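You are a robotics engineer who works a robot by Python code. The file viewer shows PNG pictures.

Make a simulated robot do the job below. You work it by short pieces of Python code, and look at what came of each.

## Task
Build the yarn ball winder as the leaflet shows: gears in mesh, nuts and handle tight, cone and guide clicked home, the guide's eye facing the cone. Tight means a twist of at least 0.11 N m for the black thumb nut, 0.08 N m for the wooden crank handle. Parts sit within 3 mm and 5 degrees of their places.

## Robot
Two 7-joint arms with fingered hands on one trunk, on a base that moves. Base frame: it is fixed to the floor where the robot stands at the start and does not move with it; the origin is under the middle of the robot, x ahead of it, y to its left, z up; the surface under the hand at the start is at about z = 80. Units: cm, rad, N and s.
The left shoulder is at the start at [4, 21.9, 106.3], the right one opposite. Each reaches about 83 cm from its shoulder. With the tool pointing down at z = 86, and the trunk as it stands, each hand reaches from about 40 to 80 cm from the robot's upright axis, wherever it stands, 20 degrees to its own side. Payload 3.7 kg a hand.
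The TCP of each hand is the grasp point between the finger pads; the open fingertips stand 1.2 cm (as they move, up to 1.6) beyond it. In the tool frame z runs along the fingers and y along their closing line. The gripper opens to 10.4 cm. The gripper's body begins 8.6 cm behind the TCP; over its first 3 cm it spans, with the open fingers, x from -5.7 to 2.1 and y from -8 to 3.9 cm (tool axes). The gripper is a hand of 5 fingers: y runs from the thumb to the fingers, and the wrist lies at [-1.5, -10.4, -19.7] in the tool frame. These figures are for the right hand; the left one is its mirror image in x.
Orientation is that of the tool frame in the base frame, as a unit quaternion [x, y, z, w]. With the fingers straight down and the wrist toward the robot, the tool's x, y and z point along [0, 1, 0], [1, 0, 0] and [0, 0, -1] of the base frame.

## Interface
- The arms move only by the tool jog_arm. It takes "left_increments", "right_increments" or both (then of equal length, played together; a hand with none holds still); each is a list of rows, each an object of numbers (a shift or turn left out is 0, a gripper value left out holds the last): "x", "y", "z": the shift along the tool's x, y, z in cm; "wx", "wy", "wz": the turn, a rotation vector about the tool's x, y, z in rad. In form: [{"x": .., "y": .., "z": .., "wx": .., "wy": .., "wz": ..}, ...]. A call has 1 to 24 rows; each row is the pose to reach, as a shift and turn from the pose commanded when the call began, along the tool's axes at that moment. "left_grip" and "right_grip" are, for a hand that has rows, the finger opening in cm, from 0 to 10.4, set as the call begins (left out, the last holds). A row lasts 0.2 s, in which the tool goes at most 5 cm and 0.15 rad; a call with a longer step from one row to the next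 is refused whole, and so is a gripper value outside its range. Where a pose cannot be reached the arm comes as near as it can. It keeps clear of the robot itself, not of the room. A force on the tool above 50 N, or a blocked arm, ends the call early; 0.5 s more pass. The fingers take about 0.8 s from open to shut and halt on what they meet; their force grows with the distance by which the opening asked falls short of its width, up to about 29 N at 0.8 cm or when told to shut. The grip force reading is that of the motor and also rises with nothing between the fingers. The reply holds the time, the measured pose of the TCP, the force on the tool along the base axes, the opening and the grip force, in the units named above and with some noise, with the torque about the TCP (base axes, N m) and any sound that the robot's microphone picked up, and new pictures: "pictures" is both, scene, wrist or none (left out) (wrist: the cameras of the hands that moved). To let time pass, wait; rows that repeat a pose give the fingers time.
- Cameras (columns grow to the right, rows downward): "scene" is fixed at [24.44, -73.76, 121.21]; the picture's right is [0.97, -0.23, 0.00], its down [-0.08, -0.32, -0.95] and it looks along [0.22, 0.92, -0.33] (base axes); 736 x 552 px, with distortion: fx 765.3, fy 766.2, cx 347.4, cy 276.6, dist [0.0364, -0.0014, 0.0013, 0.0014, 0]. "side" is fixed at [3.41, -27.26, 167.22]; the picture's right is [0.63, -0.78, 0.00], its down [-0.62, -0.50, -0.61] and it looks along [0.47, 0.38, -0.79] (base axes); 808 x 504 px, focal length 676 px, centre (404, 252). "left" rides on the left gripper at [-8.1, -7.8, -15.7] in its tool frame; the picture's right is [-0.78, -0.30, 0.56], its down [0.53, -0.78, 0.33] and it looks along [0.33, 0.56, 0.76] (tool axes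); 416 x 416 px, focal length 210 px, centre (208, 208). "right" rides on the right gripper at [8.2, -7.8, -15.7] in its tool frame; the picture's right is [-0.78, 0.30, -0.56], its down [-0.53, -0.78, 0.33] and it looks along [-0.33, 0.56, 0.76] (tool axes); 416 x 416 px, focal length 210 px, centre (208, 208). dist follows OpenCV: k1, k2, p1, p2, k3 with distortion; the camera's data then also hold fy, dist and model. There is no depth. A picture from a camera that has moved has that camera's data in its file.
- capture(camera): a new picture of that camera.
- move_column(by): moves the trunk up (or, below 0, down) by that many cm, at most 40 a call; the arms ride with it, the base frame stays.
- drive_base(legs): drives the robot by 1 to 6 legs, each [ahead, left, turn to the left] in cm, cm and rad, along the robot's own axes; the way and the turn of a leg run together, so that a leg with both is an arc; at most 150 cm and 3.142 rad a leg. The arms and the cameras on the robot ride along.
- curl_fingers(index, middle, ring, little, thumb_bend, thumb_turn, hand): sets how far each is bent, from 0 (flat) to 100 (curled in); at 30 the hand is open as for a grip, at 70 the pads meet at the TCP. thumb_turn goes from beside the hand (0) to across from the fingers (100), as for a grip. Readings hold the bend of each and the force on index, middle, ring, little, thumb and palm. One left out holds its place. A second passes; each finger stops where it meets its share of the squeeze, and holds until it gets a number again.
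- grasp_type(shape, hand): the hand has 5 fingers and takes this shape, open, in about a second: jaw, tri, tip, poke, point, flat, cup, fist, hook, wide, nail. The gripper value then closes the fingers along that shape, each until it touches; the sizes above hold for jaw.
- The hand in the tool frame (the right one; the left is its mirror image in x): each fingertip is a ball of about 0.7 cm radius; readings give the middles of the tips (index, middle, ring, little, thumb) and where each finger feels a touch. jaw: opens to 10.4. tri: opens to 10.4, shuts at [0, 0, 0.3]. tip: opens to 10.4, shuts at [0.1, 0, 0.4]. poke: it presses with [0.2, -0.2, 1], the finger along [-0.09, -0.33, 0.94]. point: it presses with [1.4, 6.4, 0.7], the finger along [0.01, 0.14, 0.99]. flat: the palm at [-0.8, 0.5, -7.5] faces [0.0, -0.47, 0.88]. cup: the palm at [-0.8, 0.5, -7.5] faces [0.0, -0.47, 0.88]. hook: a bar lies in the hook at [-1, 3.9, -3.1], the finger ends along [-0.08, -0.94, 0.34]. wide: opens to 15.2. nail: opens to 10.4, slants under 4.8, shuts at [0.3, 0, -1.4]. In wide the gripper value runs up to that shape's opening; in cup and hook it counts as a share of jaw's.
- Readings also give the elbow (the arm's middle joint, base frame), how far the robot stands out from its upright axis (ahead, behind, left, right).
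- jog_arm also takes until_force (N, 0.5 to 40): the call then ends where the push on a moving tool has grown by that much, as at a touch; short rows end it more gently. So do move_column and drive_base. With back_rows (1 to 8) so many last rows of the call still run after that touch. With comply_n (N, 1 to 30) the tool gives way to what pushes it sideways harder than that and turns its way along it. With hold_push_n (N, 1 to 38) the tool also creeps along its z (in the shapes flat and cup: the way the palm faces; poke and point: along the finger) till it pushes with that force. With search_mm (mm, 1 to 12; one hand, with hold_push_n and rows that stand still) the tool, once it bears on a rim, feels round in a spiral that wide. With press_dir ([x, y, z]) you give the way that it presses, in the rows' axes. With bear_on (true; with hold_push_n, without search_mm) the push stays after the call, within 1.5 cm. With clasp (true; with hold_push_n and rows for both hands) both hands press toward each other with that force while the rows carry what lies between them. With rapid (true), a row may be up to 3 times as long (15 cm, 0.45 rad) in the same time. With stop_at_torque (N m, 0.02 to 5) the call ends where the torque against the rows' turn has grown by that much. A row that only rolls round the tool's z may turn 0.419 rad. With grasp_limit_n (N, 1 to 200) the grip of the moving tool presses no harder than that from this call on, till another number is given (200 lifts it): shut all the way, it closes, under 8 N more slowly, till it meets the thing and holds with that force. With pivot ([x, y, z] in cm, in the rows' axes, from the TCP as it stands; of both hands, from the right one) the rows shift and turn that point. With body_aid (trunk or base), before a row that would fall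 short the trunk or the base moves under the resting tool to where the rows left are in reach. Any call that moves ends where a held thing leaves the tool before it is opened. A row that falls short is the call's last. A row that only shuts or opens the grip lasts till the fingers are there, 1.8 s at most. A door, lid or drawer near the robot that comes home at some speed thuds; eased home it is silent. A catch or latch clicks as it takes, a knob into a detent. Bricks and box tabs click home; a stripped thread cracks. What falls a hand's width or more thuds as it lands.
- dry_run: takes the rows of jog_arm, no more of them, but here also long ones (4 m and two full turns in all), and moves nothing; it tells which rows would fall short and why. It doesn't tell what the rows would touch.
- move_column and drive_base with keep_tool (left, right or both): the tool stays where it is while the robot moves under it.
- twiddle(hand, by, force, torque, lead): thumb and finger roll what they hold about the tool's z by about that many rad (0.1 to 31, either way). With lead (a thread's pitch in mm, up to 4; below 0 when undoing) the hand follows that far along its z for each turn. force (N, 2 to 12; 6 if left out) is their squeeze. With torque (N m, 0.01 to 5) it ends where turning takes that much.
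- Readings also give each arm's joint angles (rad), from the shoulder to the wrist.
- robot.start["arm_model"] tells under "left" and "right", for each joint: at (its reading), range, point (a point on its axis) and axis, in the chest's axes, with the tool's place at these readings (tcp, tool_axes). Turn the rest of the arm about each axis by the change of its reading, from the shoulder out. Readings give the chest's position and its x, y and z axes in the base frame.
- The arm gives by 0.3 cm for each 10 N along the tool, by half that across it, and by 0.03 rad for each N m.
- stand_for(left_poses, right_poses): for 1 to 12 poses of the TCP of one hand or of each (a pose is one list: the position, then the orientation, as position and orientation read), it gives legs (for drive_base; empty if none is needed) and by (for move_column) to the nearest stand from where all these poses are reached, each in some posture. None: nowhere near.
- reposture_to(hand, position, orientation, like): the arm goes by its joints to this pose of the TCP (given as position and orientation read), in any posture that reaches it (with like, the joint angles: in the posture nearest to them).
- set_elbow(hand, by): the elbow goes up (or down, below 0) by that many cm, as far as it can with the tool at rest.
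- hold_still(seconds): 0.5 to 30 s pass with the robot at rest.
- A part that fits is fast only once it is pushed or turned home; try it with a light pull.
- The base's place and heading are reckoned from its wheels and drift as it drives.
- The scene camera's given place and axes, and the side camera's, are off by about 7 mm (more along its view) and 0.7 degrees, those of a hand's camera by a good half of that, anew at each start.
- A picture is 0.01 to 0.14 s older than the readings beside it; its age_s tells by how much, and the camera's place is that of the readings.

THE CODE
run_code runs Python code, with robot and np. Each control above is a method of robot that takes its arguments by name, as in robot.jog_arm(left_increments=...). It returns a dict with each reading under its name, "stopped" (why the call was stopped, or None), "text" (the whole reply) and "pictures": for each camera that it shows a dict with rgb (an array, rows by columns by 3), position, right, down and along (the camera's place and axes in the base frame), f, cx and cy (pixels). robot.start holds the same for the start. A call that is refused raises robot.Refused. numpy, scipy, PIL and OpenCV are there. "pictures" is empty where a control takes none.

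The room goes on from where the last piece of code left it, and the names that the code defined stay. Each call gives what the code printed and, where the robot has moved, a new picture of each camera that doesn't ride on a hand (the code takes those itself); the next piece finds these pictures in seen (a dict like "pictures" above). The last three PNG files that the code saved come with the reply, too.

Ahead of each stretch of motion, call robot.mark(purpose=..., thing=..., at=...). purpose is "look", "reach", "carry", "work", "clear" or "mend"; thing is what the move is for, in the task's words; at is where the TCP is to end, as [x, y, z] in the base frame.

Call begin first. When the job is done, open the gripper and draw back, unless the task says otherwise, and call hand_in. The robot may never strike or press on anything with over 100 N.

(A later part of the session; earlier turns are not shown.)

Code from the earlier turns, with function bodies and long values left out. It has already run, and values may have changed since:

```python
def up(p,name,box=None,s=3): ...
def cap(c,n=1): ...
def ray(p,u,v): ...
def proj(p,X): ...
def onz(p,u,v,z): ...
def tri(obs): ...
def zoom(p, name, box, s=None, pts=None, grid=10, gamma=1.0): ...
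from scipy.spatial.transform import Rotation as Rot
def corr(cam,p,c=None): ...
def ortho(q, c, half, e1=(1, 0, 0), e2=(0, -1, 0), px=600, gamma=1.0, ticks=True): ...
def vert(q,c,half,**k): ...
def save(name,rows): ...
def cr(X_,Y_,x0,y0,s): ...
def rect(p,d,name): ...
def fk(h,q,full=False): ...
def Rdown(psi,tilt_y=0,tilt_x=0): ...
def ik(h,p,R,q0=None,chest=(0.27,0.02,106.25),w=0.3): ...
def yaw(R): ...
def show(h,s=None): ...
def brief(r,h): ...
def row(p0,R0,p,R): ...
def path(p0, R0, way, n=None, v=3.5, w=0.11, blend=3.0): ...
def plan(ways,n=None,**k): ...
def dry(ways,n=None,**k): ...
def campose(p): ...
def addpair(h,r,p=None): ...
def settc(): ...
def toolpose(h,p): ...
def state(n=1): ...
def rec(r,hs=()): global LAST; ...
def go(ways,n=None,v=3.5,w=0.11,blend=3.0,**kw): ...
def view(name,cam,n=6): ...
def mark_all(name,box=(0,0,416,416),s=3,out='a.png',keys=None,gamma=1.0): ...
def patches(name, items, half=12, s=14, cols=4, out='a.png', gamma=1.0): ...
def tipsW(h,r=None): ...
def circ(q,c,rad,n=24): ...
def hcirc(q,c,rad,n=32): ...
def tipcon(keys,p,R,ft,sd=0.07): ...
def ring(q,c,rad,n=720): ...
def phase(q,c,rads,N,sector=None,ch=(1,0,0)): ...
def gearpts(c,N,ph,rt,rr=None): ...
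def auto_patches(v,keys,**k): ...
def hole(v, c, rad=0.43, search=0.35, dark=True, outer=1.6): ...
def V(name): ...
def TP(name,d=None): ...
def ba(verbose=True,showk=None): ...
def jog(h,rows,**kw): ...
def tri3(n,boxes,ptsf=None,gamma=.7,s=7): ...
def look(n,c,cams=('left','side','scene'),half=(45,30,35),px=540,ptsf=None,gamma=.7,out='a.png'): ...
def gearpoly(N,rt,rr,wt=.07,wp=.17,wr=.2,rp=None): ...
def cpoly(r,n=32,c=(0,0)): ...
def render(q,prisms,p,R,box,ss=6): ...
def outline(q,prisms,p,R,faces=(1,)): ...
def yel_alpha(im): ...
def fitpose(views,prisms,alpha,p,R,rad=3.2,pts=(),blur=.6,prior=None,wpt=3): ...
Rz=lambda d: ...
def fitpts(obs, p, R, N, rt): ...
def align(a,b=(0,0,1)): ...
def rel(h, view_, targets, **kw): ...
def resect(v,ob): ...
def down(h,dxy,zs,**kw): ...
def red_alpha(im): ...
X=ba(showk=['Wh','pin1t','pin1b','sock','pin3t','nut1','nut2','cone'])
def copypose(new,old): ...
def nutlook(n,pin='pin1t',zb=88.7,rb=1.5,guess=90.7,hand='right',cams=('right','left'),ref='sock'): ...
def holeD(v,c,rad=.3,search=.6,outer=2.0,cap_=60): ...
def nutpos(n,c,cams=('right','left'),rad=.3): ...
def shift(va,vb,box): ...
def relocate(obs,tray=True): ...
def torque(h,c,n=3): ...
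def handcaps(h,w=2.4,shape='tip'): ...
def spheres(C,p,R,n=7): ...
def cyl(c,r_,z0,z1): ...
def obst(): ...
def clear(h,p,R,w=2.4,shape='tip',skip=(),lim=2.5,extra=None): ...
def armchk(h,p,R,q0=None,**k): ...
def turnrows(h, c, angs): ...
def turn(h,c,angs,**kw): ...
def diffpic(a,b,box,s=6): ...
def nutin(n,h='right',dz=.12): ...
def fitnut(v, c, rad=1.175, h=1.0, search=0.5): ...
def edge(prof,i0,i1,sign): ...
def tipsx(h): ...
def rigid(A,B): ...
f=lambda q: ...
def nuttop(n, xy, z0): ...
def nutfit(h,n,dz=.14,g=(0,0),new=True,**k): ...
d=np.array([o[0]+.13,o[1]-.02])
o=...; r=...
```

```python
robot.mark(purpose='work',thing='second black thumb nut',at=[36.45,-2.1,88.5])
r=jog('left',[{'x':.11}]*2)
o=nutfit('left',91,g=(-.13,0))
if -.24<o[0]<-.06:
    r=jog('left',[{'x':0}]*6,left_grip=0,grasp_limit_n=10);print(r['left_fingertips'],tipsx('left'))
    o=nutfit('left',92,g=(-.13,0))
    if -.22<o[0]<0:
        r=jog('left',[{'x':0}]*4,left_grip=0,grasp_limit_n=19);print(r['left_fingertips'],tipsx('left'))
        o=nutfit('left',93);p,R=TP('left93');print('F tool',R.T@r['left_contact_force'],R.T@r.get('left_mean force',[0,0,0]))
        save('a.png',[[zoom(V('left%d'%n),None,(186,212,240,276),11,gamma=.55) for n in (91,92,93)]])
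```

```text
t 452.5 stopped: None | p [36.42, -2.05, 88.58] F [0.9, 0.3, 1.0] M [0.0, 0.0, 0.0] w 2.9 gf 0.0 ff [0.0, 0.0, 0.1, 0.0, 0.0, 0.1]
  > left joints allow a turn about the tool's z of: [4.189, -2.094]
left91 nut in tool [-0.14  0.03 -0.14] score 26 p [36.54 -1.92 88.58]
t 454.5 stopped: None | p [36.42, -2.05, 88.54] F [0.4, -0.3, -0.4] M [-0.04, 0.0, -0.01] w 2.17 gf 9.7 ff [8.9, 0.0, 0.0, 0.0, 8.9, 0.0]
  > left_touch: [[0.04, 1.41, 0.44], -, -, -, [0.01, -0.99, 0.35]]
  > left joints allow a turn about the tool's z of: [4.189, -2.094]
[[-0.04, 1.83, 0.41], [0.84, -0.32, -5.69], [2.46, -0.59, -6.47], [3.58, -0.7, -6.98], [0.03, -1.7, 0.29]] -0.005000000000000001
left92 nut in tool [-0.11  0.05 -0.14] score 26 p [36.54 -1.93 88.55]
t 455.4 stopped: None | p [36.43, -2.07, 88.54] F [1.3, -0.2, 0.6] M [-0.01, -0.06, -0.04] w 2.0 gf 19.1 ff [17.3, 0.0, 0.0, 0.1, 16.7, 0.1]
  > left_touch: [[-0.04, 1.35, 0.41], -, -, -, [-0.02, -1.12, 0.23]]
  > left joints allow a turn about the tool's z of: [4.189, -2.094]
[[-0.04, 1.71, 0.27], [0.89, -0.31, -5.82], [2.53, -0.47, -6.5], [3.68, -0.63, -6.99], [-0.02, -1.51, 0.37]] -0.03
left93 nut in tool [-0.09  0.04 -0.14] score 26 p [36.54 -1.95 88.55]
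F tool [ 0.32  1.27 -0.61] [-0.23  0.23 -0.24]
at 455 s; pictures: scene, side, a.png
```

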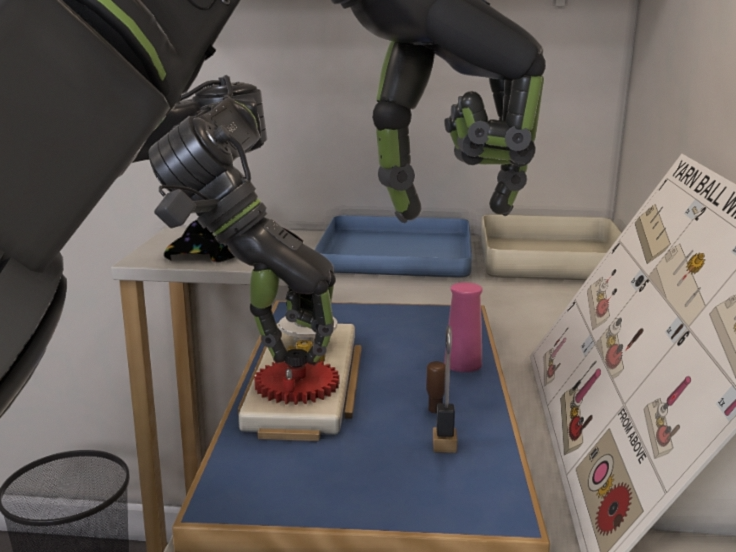

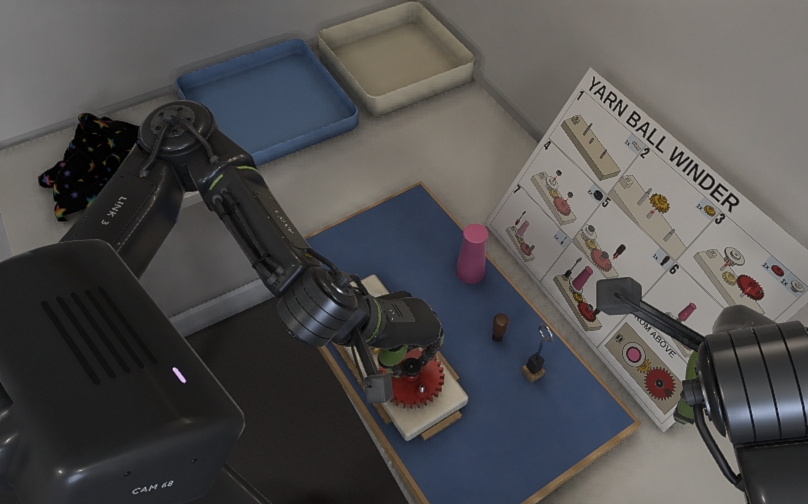

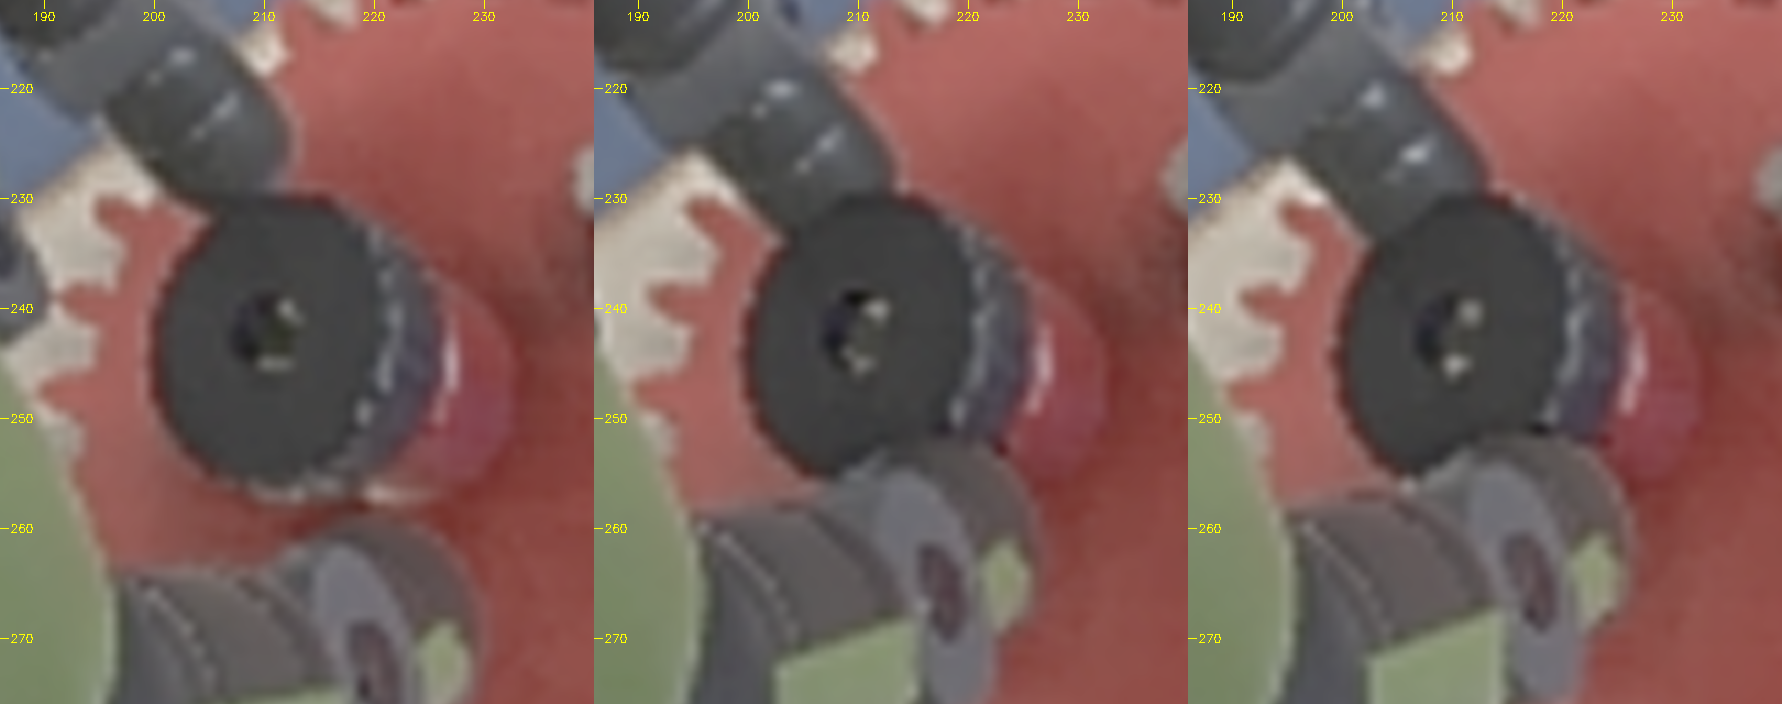

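```python
piv=[-.1,.04,.3]
a=turnrows('left',piv,np.arange(1,9)*.03)
y0=yaw(state()['left'][1])
r=jog('left',a['rows'],pivot=a['pivot'],stop_at_torque=0.145,until_force=6)
print('turned',y0-yaw(state()['left'][1]),r['left_fingertips'],tipsx('left'))
T1=torque('left',piv,n=2)
o=nutfit('left',94,dz=.14)
save('a.png',[[zoom(V('left%d'%n),None,(186,212,240,276),11,gamma=.55) for n in (93,94)]])
```

```text
t 457.8 stopped: stopped in row 8 (left hand): the torque grew by the amount asked; the commanded pose is now the measured one | p [36.29, -2.23, 88.57] F [-1.9, -3.8, -0.2] M [-0.05, -0.07, 0.14] w 2.17 gf 19.2 ff [15.4, 0.0, 0.0, 0.0, 15.7, 0.0]
  > left_touch: [[-0.66, 1.24, 0.41], -, -, -, [0.12, -0.87, 0.18]]
  > left joints allow a turn about the tool's z of: [3.84, -1.92]
  > stopped in row 8 (left hand): the torque grew by the amount asked; the commanded pose is now the measured one
turned 12.510003005694895 [[-0.91, 1.64, 0.44], [0.89, -0.31, -5.82], [2.53, -0.47, -6.5], [3.7, -0.58, -7.07], [0.0, -1.38, 0.21]] -0.455
Mz [0.03, -0.03] F tool [-3.13  0.94  0.57] T 0.000 ff [17.8, 0.1, 0.0, 0.0, 15.6, 0.0] tips [[-0.83, 1.52, 0.46], [0.89, -0.31, -5.82], [2.53, -0.47, -6.5], [3.7, -0.58, -7.07], [-0.2, -1.42, 0.35]] [[-0.64, 1.32, 0.41], None, None, None, [-0.1, -0.93, 0.35]]
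left94 nut in tool [ 0.01  0.15 -0.14] score 25 p [36.41 -1.95 88.59]
at 459 s; pictures: scene, side, a.png
```

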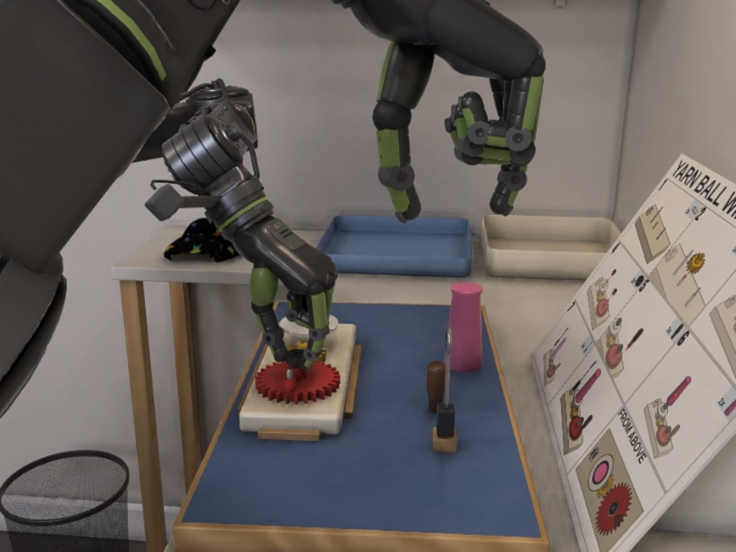

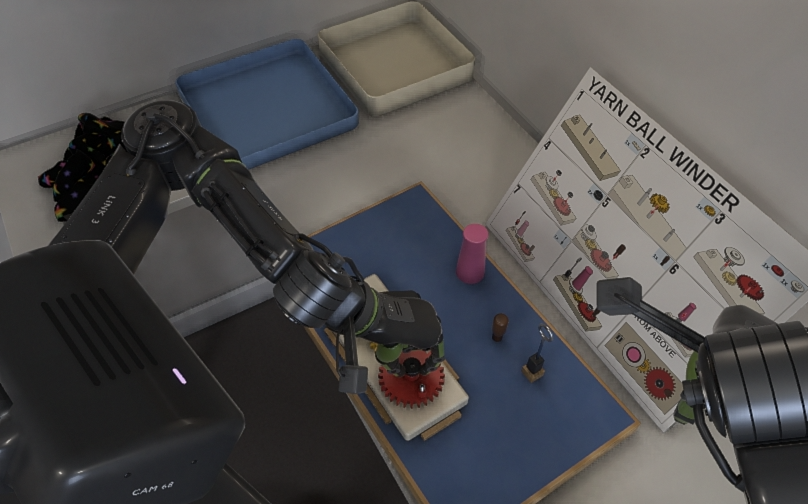

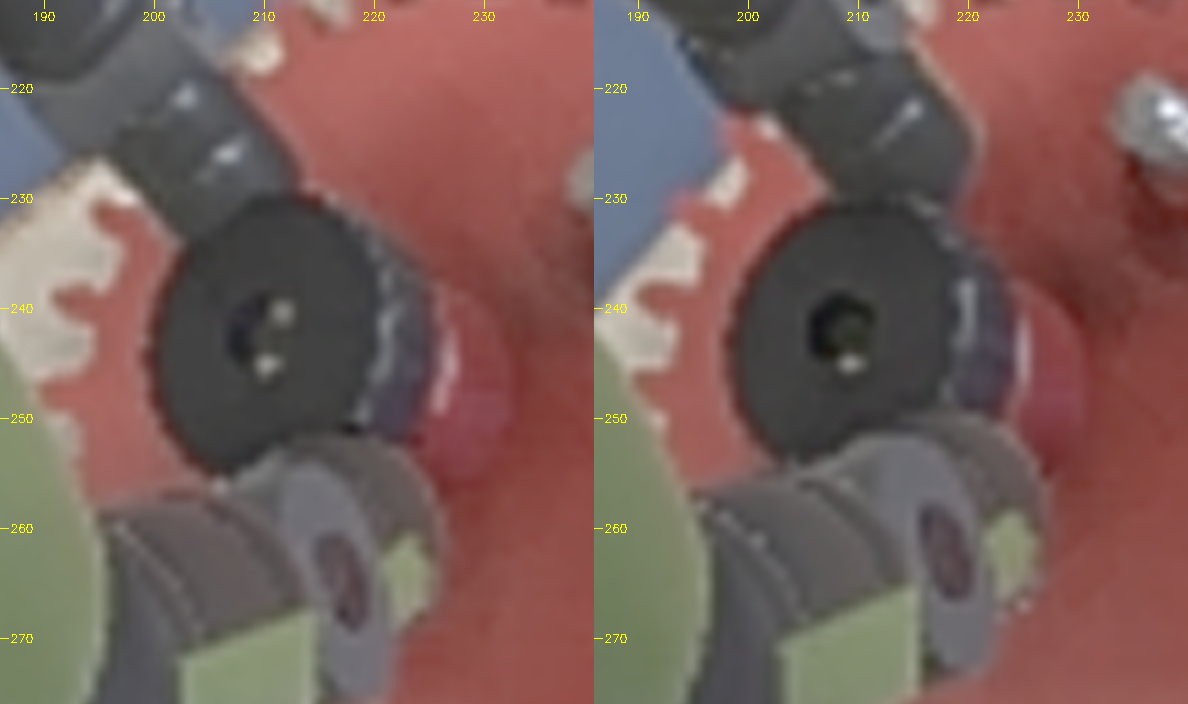

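```python
robot.mark(purpose='clear',thing='second black thumb nut',at=[36.4,-2.1,91.5])
r=jog('left',[{'x':0}]*2,grasp_limit_n=5);print(r['left_fingertips'])
r=jog('left',[{'x':0}],left_grip=3.6);print(r['left_fingertips'])
for c_ in ['left','scene','side']: view(c_+'95',c_,8)
o=nutfit('left',95,new=False);print(nuttop(95,X['pin3t']+[.1,0,0],88.65))
mark_all('left95',s=3,out='a.png',keys=['handle','gblk','cone','nut2','stud','pin3t','n1'])
```

```text
t 459.7 stopped: None | p [36.1, -2.47, 88.47] F [-3.1, -10.5, -0.4] M [-0.06, -0.03, -0.13] w 1.84 gf 5.6 ff [11.3, 0.0, 0.0, 0.0, 4.0, 0.1]
  > left_touch: [[0.1, 1.42, 0.38], -, -, -, [-0.23, -0.63, 0.22]]
  > left joints allow a turn about the tool's z of: [3.84, -1.92]
[[-0.11, 1.85, 0.36], [0.89, -0.31, -5.82], [2.53, -0.47, -6.5], [3.7, -0.58, -7.07], [-0.64, -1.23, 0.26]]
t 462.3 stopped: None | p [36.08, -2.71, 88.63] F [-0.5, 0.4, -0.4] M [0.0, 0.02, 0.02] w 3.76 gf 0.0 ff [0.1, 0.0, 0.0, 0.0, 0.0, 0.0]
  > left joints allow a turn about the tool's z of: [4.014, -1.92]
[[-0.02, 2.49, 0.39], [0.93, -0.42, -4.83], [2.54, -0.7, -5.69], [3.69, -0.83, -6.36], [-0.03, -2.62, 0.3]]
left95 nut in tool [ 0.65  0.08 -0.15] score 29 p [36.16 -2.62 88.69]
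88.69765954620794
{'handle': (156.3, 173.3), 'gblk': (190.1, 134.6), 'cone': (71.5, 208.5), 'nut2': (180.6, 140.5), 'stud': (234.5, 225.8), 'pin3t': (208.5, 247.0), 'n1': (127.1, 321.9)}
at 462 s; pictures: scene, side, a.png
```

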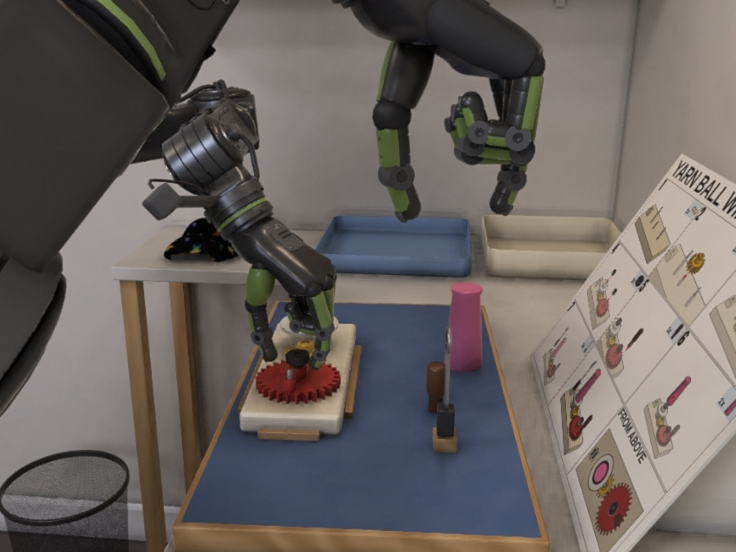

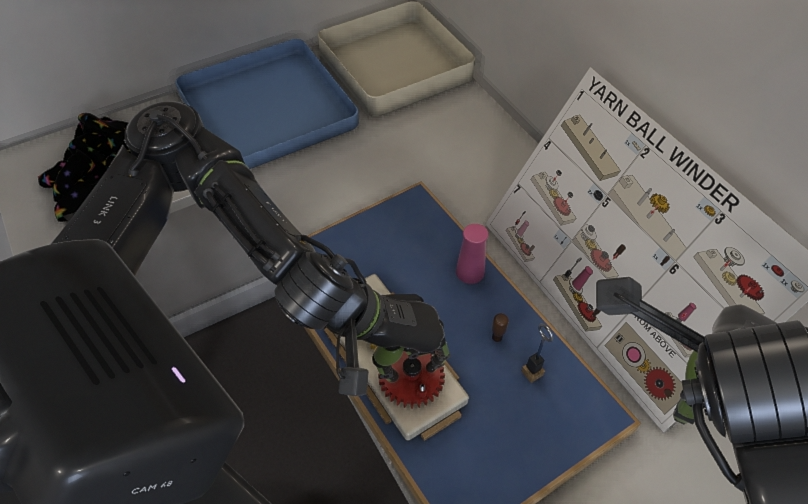

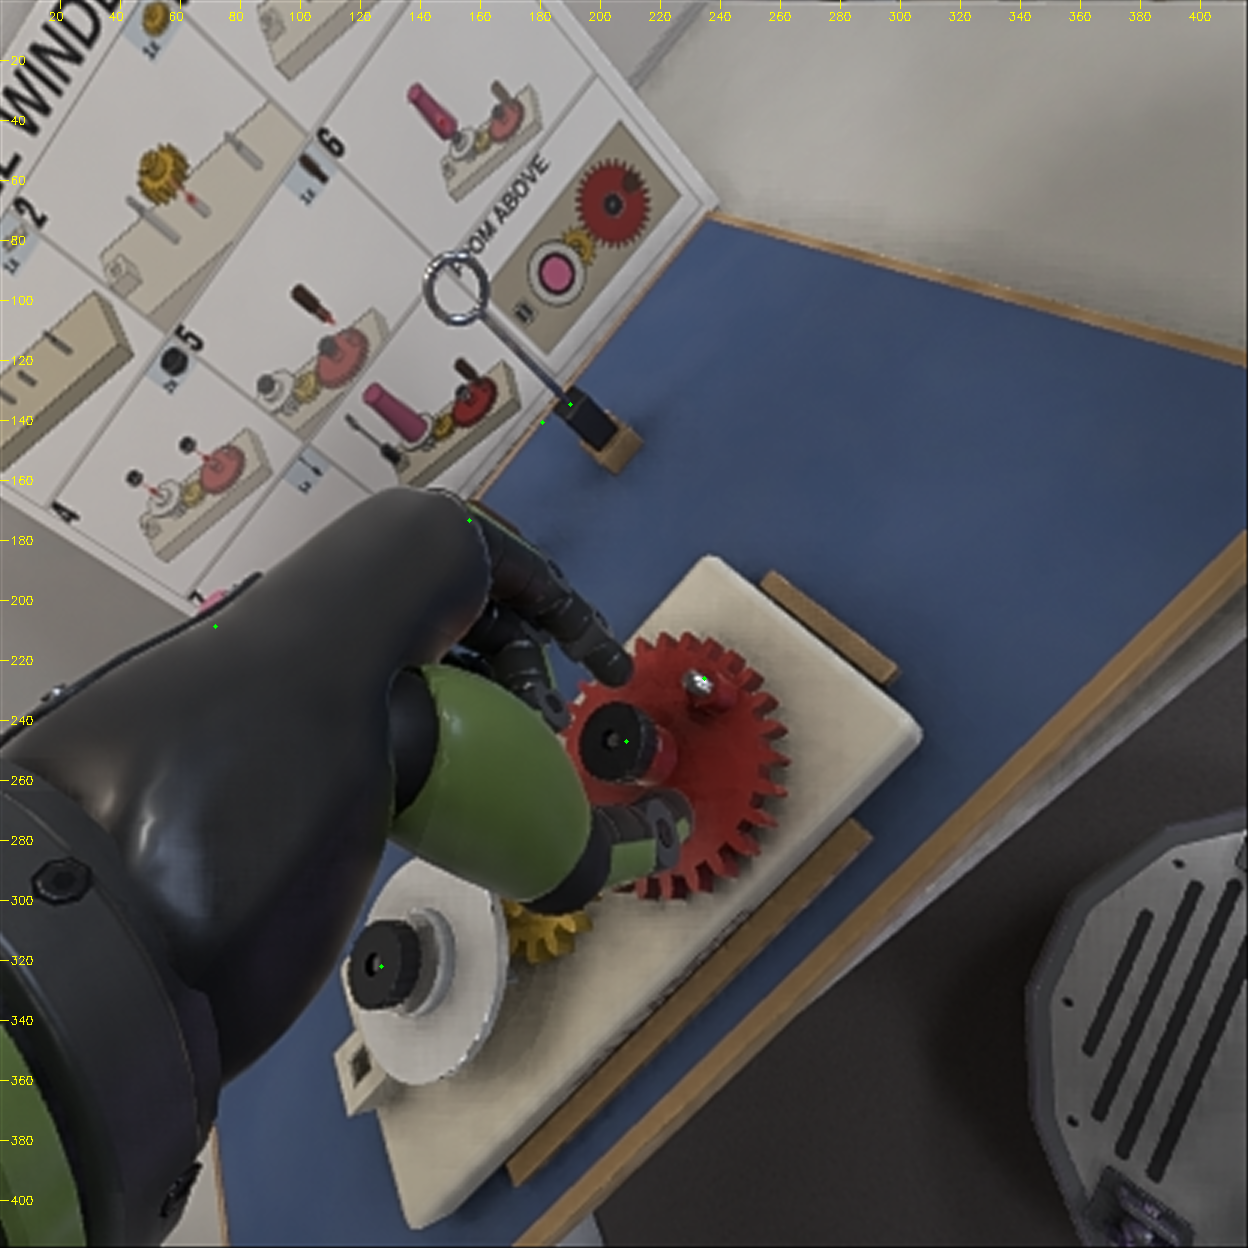

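```python
robot.mark(purpose='mend',thing='second black thumb nut',at=[36.5,-2.05,88.55])
a=turnrows('left',[.1,0,.3],-np.array([.05,.14,.24,.31,.34]))
r=jog('left',a['rows'],pivot=a['pivot'])
o=nutfit('left',96,g=(.2,0),search=.8)
save('a.png',[[zoom(V('left%d'%n),None,(186,212,240,276),11,gamma=.55) for n in (91,96)]])
```

```text
t 463.7 stopped: None | p [36.5, -2.05, 88.55] F [0.5, 0.2, 0.5] M [-0.02, 0.04, 0.01] w 3.76 gf 0.1 ff [0.0, 0.1, 0.0, 0.0, 0.1, 0.0]
  > left joints allow a turn about the tool's z of: [4.189, -1.571]
left96 nut in tool [-0.23  0.12 -0.14] score 30 p [36.54 -1.81 88.44]
at 464 s; pictures: scene, side, a.png
```

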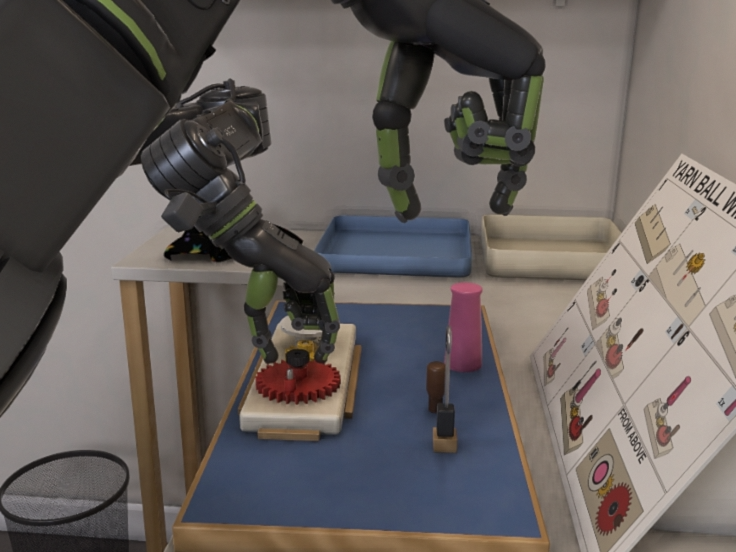

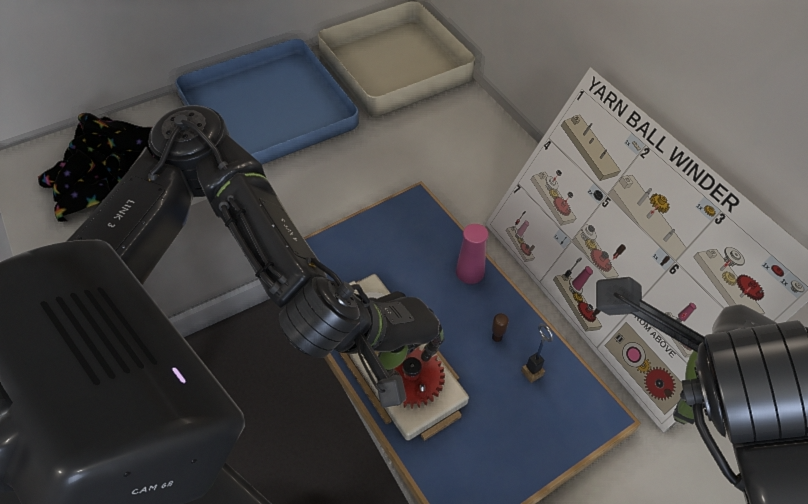

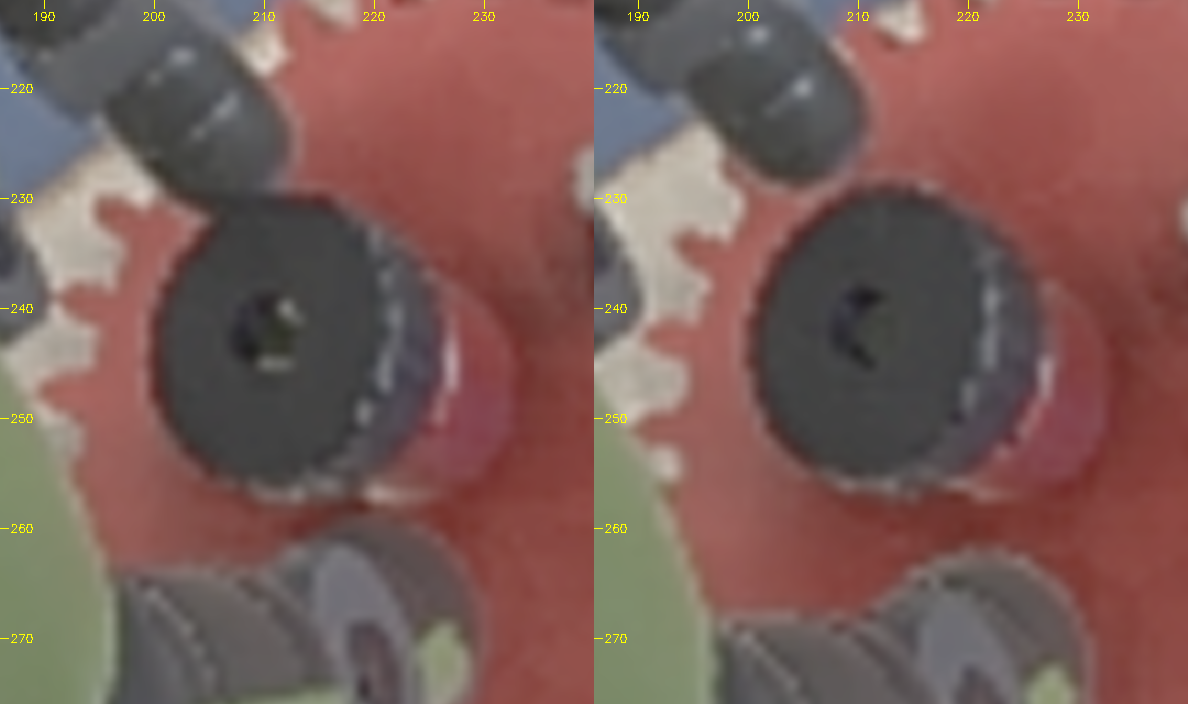

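```python
def tq(r,h,c):
    F=np.array(r.get(h+'_mean force',r[h+'_contact_force']));R=Rot.from_quat(r[h+'_orientation']).as_matrix()
    return r[h+'_moment'][2]-np.cross(R@np.array(c)/100,F)[2],R.T@F
def tighten(h,c,goal,first=.14,step=.06,maxang=.6,open_to=3.8,side=7.5,rate=.03):
    # turn in steps, read the steady torque, let go at once when it is there or the tips start to wander
    log=[];ang=0;why=None
    def note(r,tag):
        T,F=tq(r,h,c);ft=np.array(r[h+'_fingertips']);log.append(T)
        print('%s ang %.2f T %.3f F %s tips %.2f %.2f ff %.0f %.0f'%(tag,ang,T,F.round(1),ft[0,0],ft[4,0],r[h+'_finger forces'][0],r[h+'_finger forces'][4]),r['stopped'] or '')
        if max(abs(ft[0,0]),abs(ft[4,0]))>.55 or abs(F[0])>side: return 'wander'
        if len(log)>=2 and np.mean(log[-2:])>=goal: return 'goal'
        if T>=goal+.035: return 'goal'
    d=first
    while ang<maxang and not why:
        n=max(2,int(np.ceil(d/rate)));ax=np.array([0,0,1.])
        r=robot.jog_arm(**{h+'_increments':[{'wz':d*(i+1)/n} for i in range(n)]},pivot=list(map(float,c)));ang+=d;why=note(r,'turn')
        for k in range(3):
            if why or (k>=1 and np.mean(log[-2:])<goal-.025): break
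            r=robot.hold_still(seconds=.5);why=note(r,'hold')
        d=step if np.mean(log[-2:])>goal-.06 else first
    r=jog(h,[{'x':0}],**{h+'_grip':open_to});print(why,np.round(log,3));return why,log
robot.mark(purpose='work',thing='second black thumb nut',at=[36.5,-2.05,88.55])
r=jog('left',[{'x':0}]*6,left_grip=0,grasp_limit_n=10);print(r['left_fingertips'],tipsx('left'))
o=nutfit('left',97,g=(-.13,0))
if -.26<o[0]<-.02:
    r=jog('left',[{'x':0}]*4,left_grip=0,grasp_limit_n=21);print(r['left_fingertips'],tipsx('left'))
    o=nutfit('left',98,g=(-.13,0));T,F=tq(r,'left',o);print(T,F)
    if -.3<o[0]<.03 and abs(F[0])<3:
        why,log=tighten('left',[o[0],o[1],.3],.125)
    else: r=jog('left',[{'x':0}],left_grip=3.3)
o=nutfit('left',99,g=(0,0),search=.8)
```

```text
t 466.2 stopped: None | p [36.49, -2.04, 88.55] F [0.4, 1.7, 0.1] M [-0.03, 0.04, -0.02] w 2.06 gf 6.3 ff [5.3, 0.0, 0.0, 0.1, 5.3, 0.0]
  > left_touch: [[-0.12, 1.41, 0.39], -, -, -, [-0.03, -1.13, 0.3]]
  > left joints allow a turn about the tool's z of: [4.189, -1.571]
[[0.06, 1.92, 0.38], [0.96, -0.28, -5.71], [2.47, -0.68, -6.39], [3.69, -0.49, -6.97], [0.1, -1.56, 0.31]] 0.08
left97 nut in tool [-0.24  0.16 -0.14] score 29 p [36.54 -1.79 88.43]
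t 467.3 stopped: None | p [36.51, -2.02, 88.53] F [-0.1, 1.6, 0.4] M [0.0, -0.04, 0.03] w 1.89 gf 20.8 ff [18.1, 0.0, 0.0, 0.0, 18.3, 0.0]
  > left_touch: [[-0.12, 1.37, 0.43], -, -, -, [-0.11, -0.98, 0.31]]
  > left joints allow a turn about the tool's z of: [4.189, -1.571]
[[0.02, 1.82, 0.37], [0.88, -0.23, -5.8], [2.54, -0.53, -6.55], [3.64, -0.63, -7.1], [0.04, -1.54, 0.25]] 0.03
left98 nut in tool [-0.32  0.16 -0.14] score 29 p [36.56 -1.77 88.42]
0.02698067470987296 [ 1.89  0.02 -0.15]
t 468.6 stopped: None | p [36.49, -2.07, 88.55] F [0.0, 0.2, -0.2] M [-0.03, -0.03, 0.0] w 3.46 gf 0.1 ff [0.0, 0.0, 0.0, 0.0, 0.1, 0.0]
  > left joints allow a turn about the tool's z of: [4.189, -1.571]
left99 nut in tool [-0.28  0.13 -0.14] score 28 p [36.53 -1.82 88.44]
at 469 s; pictures: scene, side
```

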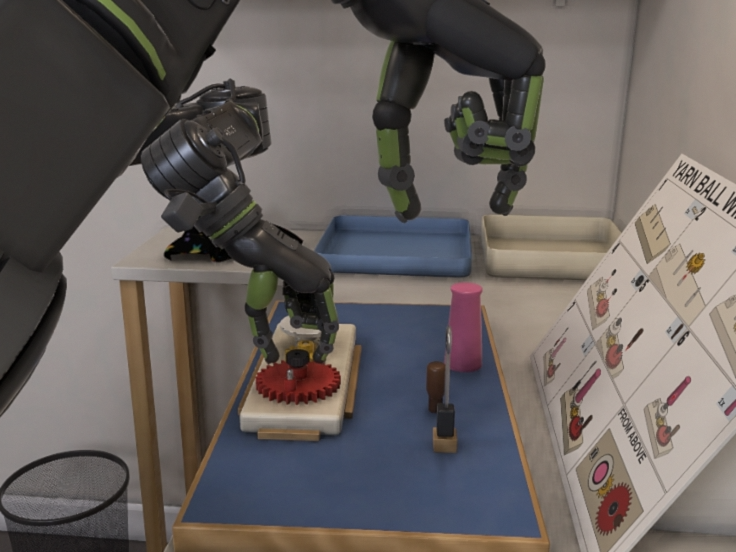

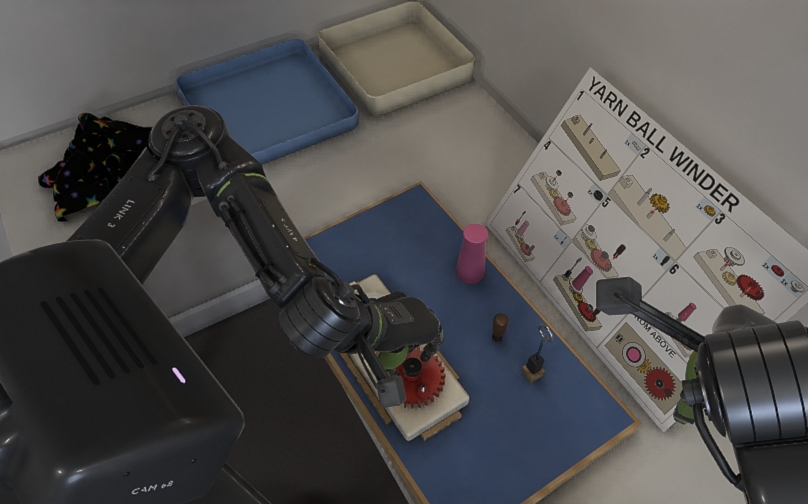

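```python
r=jog('left',[{'x':-.12,'y':.07}]*2)
o=nutfit('left',100,g=(-.13,0))
if -.22<o[0]<-.05:
    r=jog('left',[{'x':0}]*6,left_grip=0,grasp_limit_n=10);print(r['left_fingertips'],tipsx('left'))
    r=jog('left',[{'x':0}]*4,left_grip=0,grasp_limit_n=21);print(r['left_fingertips'],tipsx('left'))
    o=nutfit('left',101,g=(-.13,0));T,F=tq(r,'left',o);print(T,F)
    if -.28<o[0]<.05 and abs(F[0])<3:
        why,log=tighten('left',[o[0],o[1],.3],.125)
        o=nutfit('left',102,g=(0,0),search=.8)
```

```text
t 469.2 stopped: None | p [36.5, -2.16, 88.5] F [0.2, -0.3, -0.2] M [0.02, -0.02, -0.02] w 3.45 gf 0.1 ff [0.0, 0.0, 0.0, 0.1, 0.0, 0.1]
  > left joints allow a turn about the tool's z of: [4.189, -1.571]
left100 nut in tool [-0.22  0.13 -0.14] score 26 p [36.56 -1.91 88.55]
at 469 s; pictures: scene, side
```

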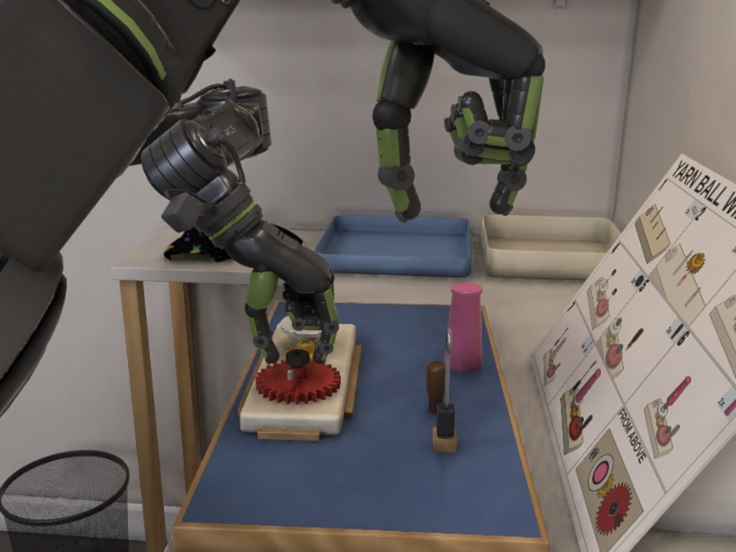

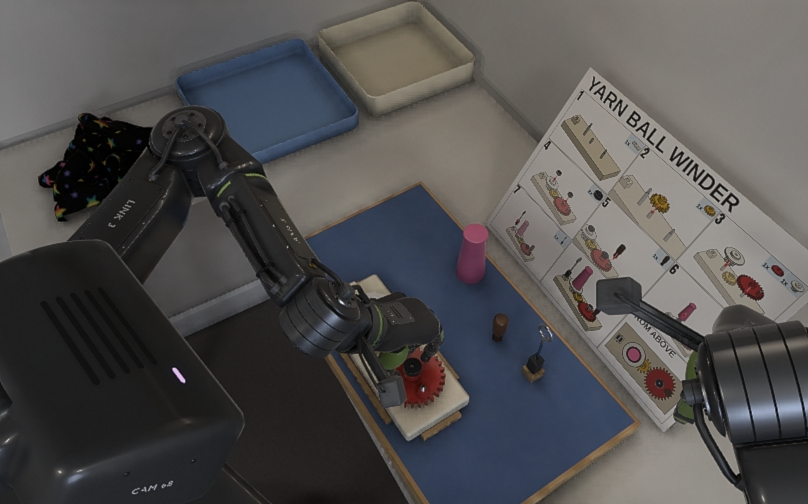

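```python
r=jog('left',[{'x':-.07,'y':.04}]*6,left_grip=0,grasp_limit_n=10);print(r['left_fingertips'],tipsx('left'))
o=nutfit('left',101,g=(-.13,0))
if -.25<o[0]<0:
    r=jog('left',[{'x':0}]*4,left_grip=0,grasp_limit_n=21);print(r['left_fingertips'],tipsx('left'))
    o=nutfit('left',102,g=(-.13,0));T,F=tq(r,'left',o);print(T,F)
    if -.3<o[0]<.08 and abs(F[0])<3.5:
        why,log=tighten('left',[o[0],o[1],.3],.125)
        o=nutfit('left',103,g=(0,0),search=.8)
```

```text
t 471.5 stopped: None | p [36.48, -2.23, 88.49] F [-0.9, 1.3, 0.6] M [0.02, 0.01, 0.0] w 2.12 gf 6.2 ff [5.2, 0.0, 0.0, 0.1, 5.7, 0.0]
  > left_touch: [[-0.01, 1.43, 0.47], -, -, -, [-0.13, -1.14, 0.3]]
  > left joints allow a turn about the tool's z of: [4.189, -1.571]
[[-0.01, 1.92, 0.38], [0.79, -0.31, -5.63], [2.55, -0.64, -6.43], [3.64, -0.63, -6.91], [0.02, -1.7, 0.3]] 0.005
left101 nut in tool [-0.1   0.1  -0.14] score 26 p [36.61 -2.16 88.47]
t 472.7 stopped: None | p [36.5, -2.23, 88.47] F [0.4, 1.4, 0.5] M [0.01, -0.01, 0.01] w 2.12 gf 9.3 ff [9.4, 0.0, 0.1, 0.0, 9.5, 0.0]
  > left_touch: [[-0.03, 1.4, 0.4], -, -, -, [-0.12, -1.11, 0.29]]
  > left joints allow a turn about the tool's z of: [4.189, -1.571]
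[[0.03, 1.81, 0.35], [0.83, -0.25, -5.94], [2.5, -0.4, -6.56], [3.58, -0.55, -7.12], [-0.04, -1.67, 0.31]] -0.005000000000000001
left102 nut in tool [-0.2   0.12 -0.14] score 27 p [36.62 -2.16 88.46]
0.009177400340302108 [ 1.63 -0.59 -0.08]
turn ang 0.14 T 0.042 F [-1.4 -0.2  0.3] tips 0.03 -0.08 ff 10 10 
hold ang 0.14 T -0.038 F [-0.9 -0.3 -0.1] tips 0.03 -0.08 ff 9 9 
turn ang 0.28 T 0.203 F [ 0.5 -1.6  0.9] tips -0.18 -0.26 ff 19 20 
t 477.6 stopped: None | p [36.73, -2.21, 88.54] F [0.4, 0.4, -0.6] M [-0.04, 0.03, 0.02] w 3.86 gf 0.0 ff [0.0, 0.1, 0.0, 0.1, 0.1, 0.1]
  > left joints allow a turn about the tool's z of: [4.014, -2.269]
goal [ 0.04 -0.04  0.2 ]
left103 nut in tool [-0.32  0.11 -0.14] score 27 p [36.65 -2.11 88.46]
at 478 s; pictures: scene, side
```

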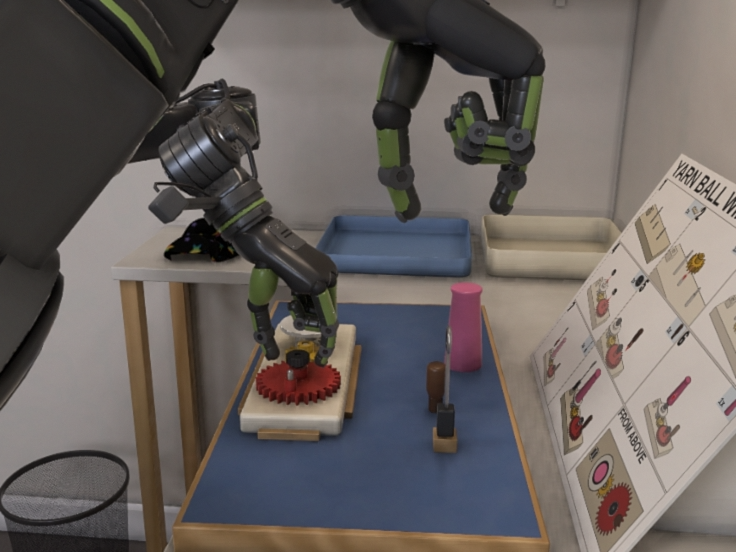

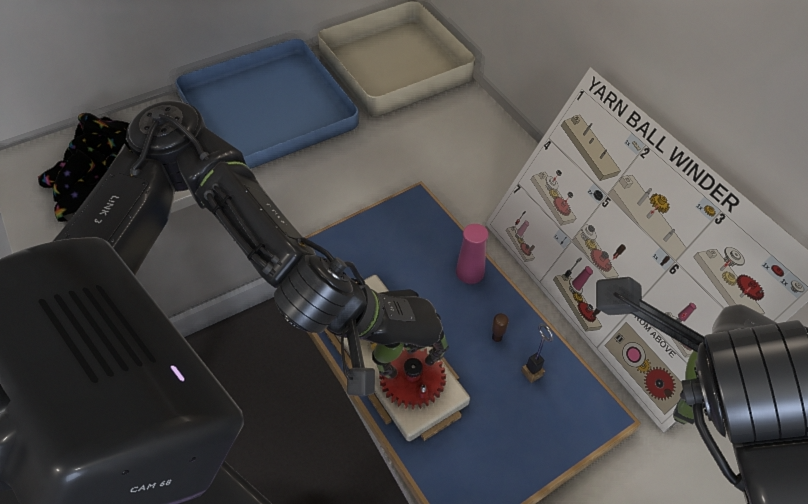

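```python
Rh=Rdown(-20);t=np.array([*X['handle'][:2],90.3])
robot.mark(purpose='reach',thing='wooden crank handle',at=[*X['handle'][:2].round(1),87.3])
p,R=state()['left']
W={'left':[(p+[0,0,6],R),([*t[:2],94.5],Rh),(t,Rh)]}
dry(W,blend=3)
r=go(W,blend=3,left_grip=3.4,grasp_limit_n=8)
for c_ in ['left','scene','side']: view(c_+'104',c_,8)
H=X['handle']
f=lambda q:np.vstack([hcirc(q,[*H[:2],z],rr,20) for z,rr in((87.72,.975),(85,.9),(82.72,.675))])
look(104,H-[0,0,1.5],cams=('left','side','scene'),half=(42,25,36),px=600,gamma=.6,ptsf=f)
save('b.png',[[vert(V('scene104'),[*H[:2],85.5],3.5,px=700,gamma=.6),vert(V('scene104'),[*X['stud'][:2],87.5],3.5,px=700,gamma=.6)]])
```

```text
10 rows: every row is in reach
left fingertips at the last pose, as now bent (base frame): [[52.4, -8.1, 90.0], [49.8, -6.3, 95.2], [50.2, -4.7, 96.1], [50.4, -3.5, 96.8], [47.4, -6.3, 90.1]]
t 480.1 stopped: None | p [49.96, -7.21, 90.43] F [-0.3, -1.0, -0.5] M [-0.04, 0.02, -0.03] w 3.37 gf 0.0 ff [0.0, 0.0, 0.0, 0.1, 0.0, 0.0]
  > left joints allow a turn about the tool's z of: [2.269, -1.745]
at 480 s; pictures: scene, side, a.png, b.png
```

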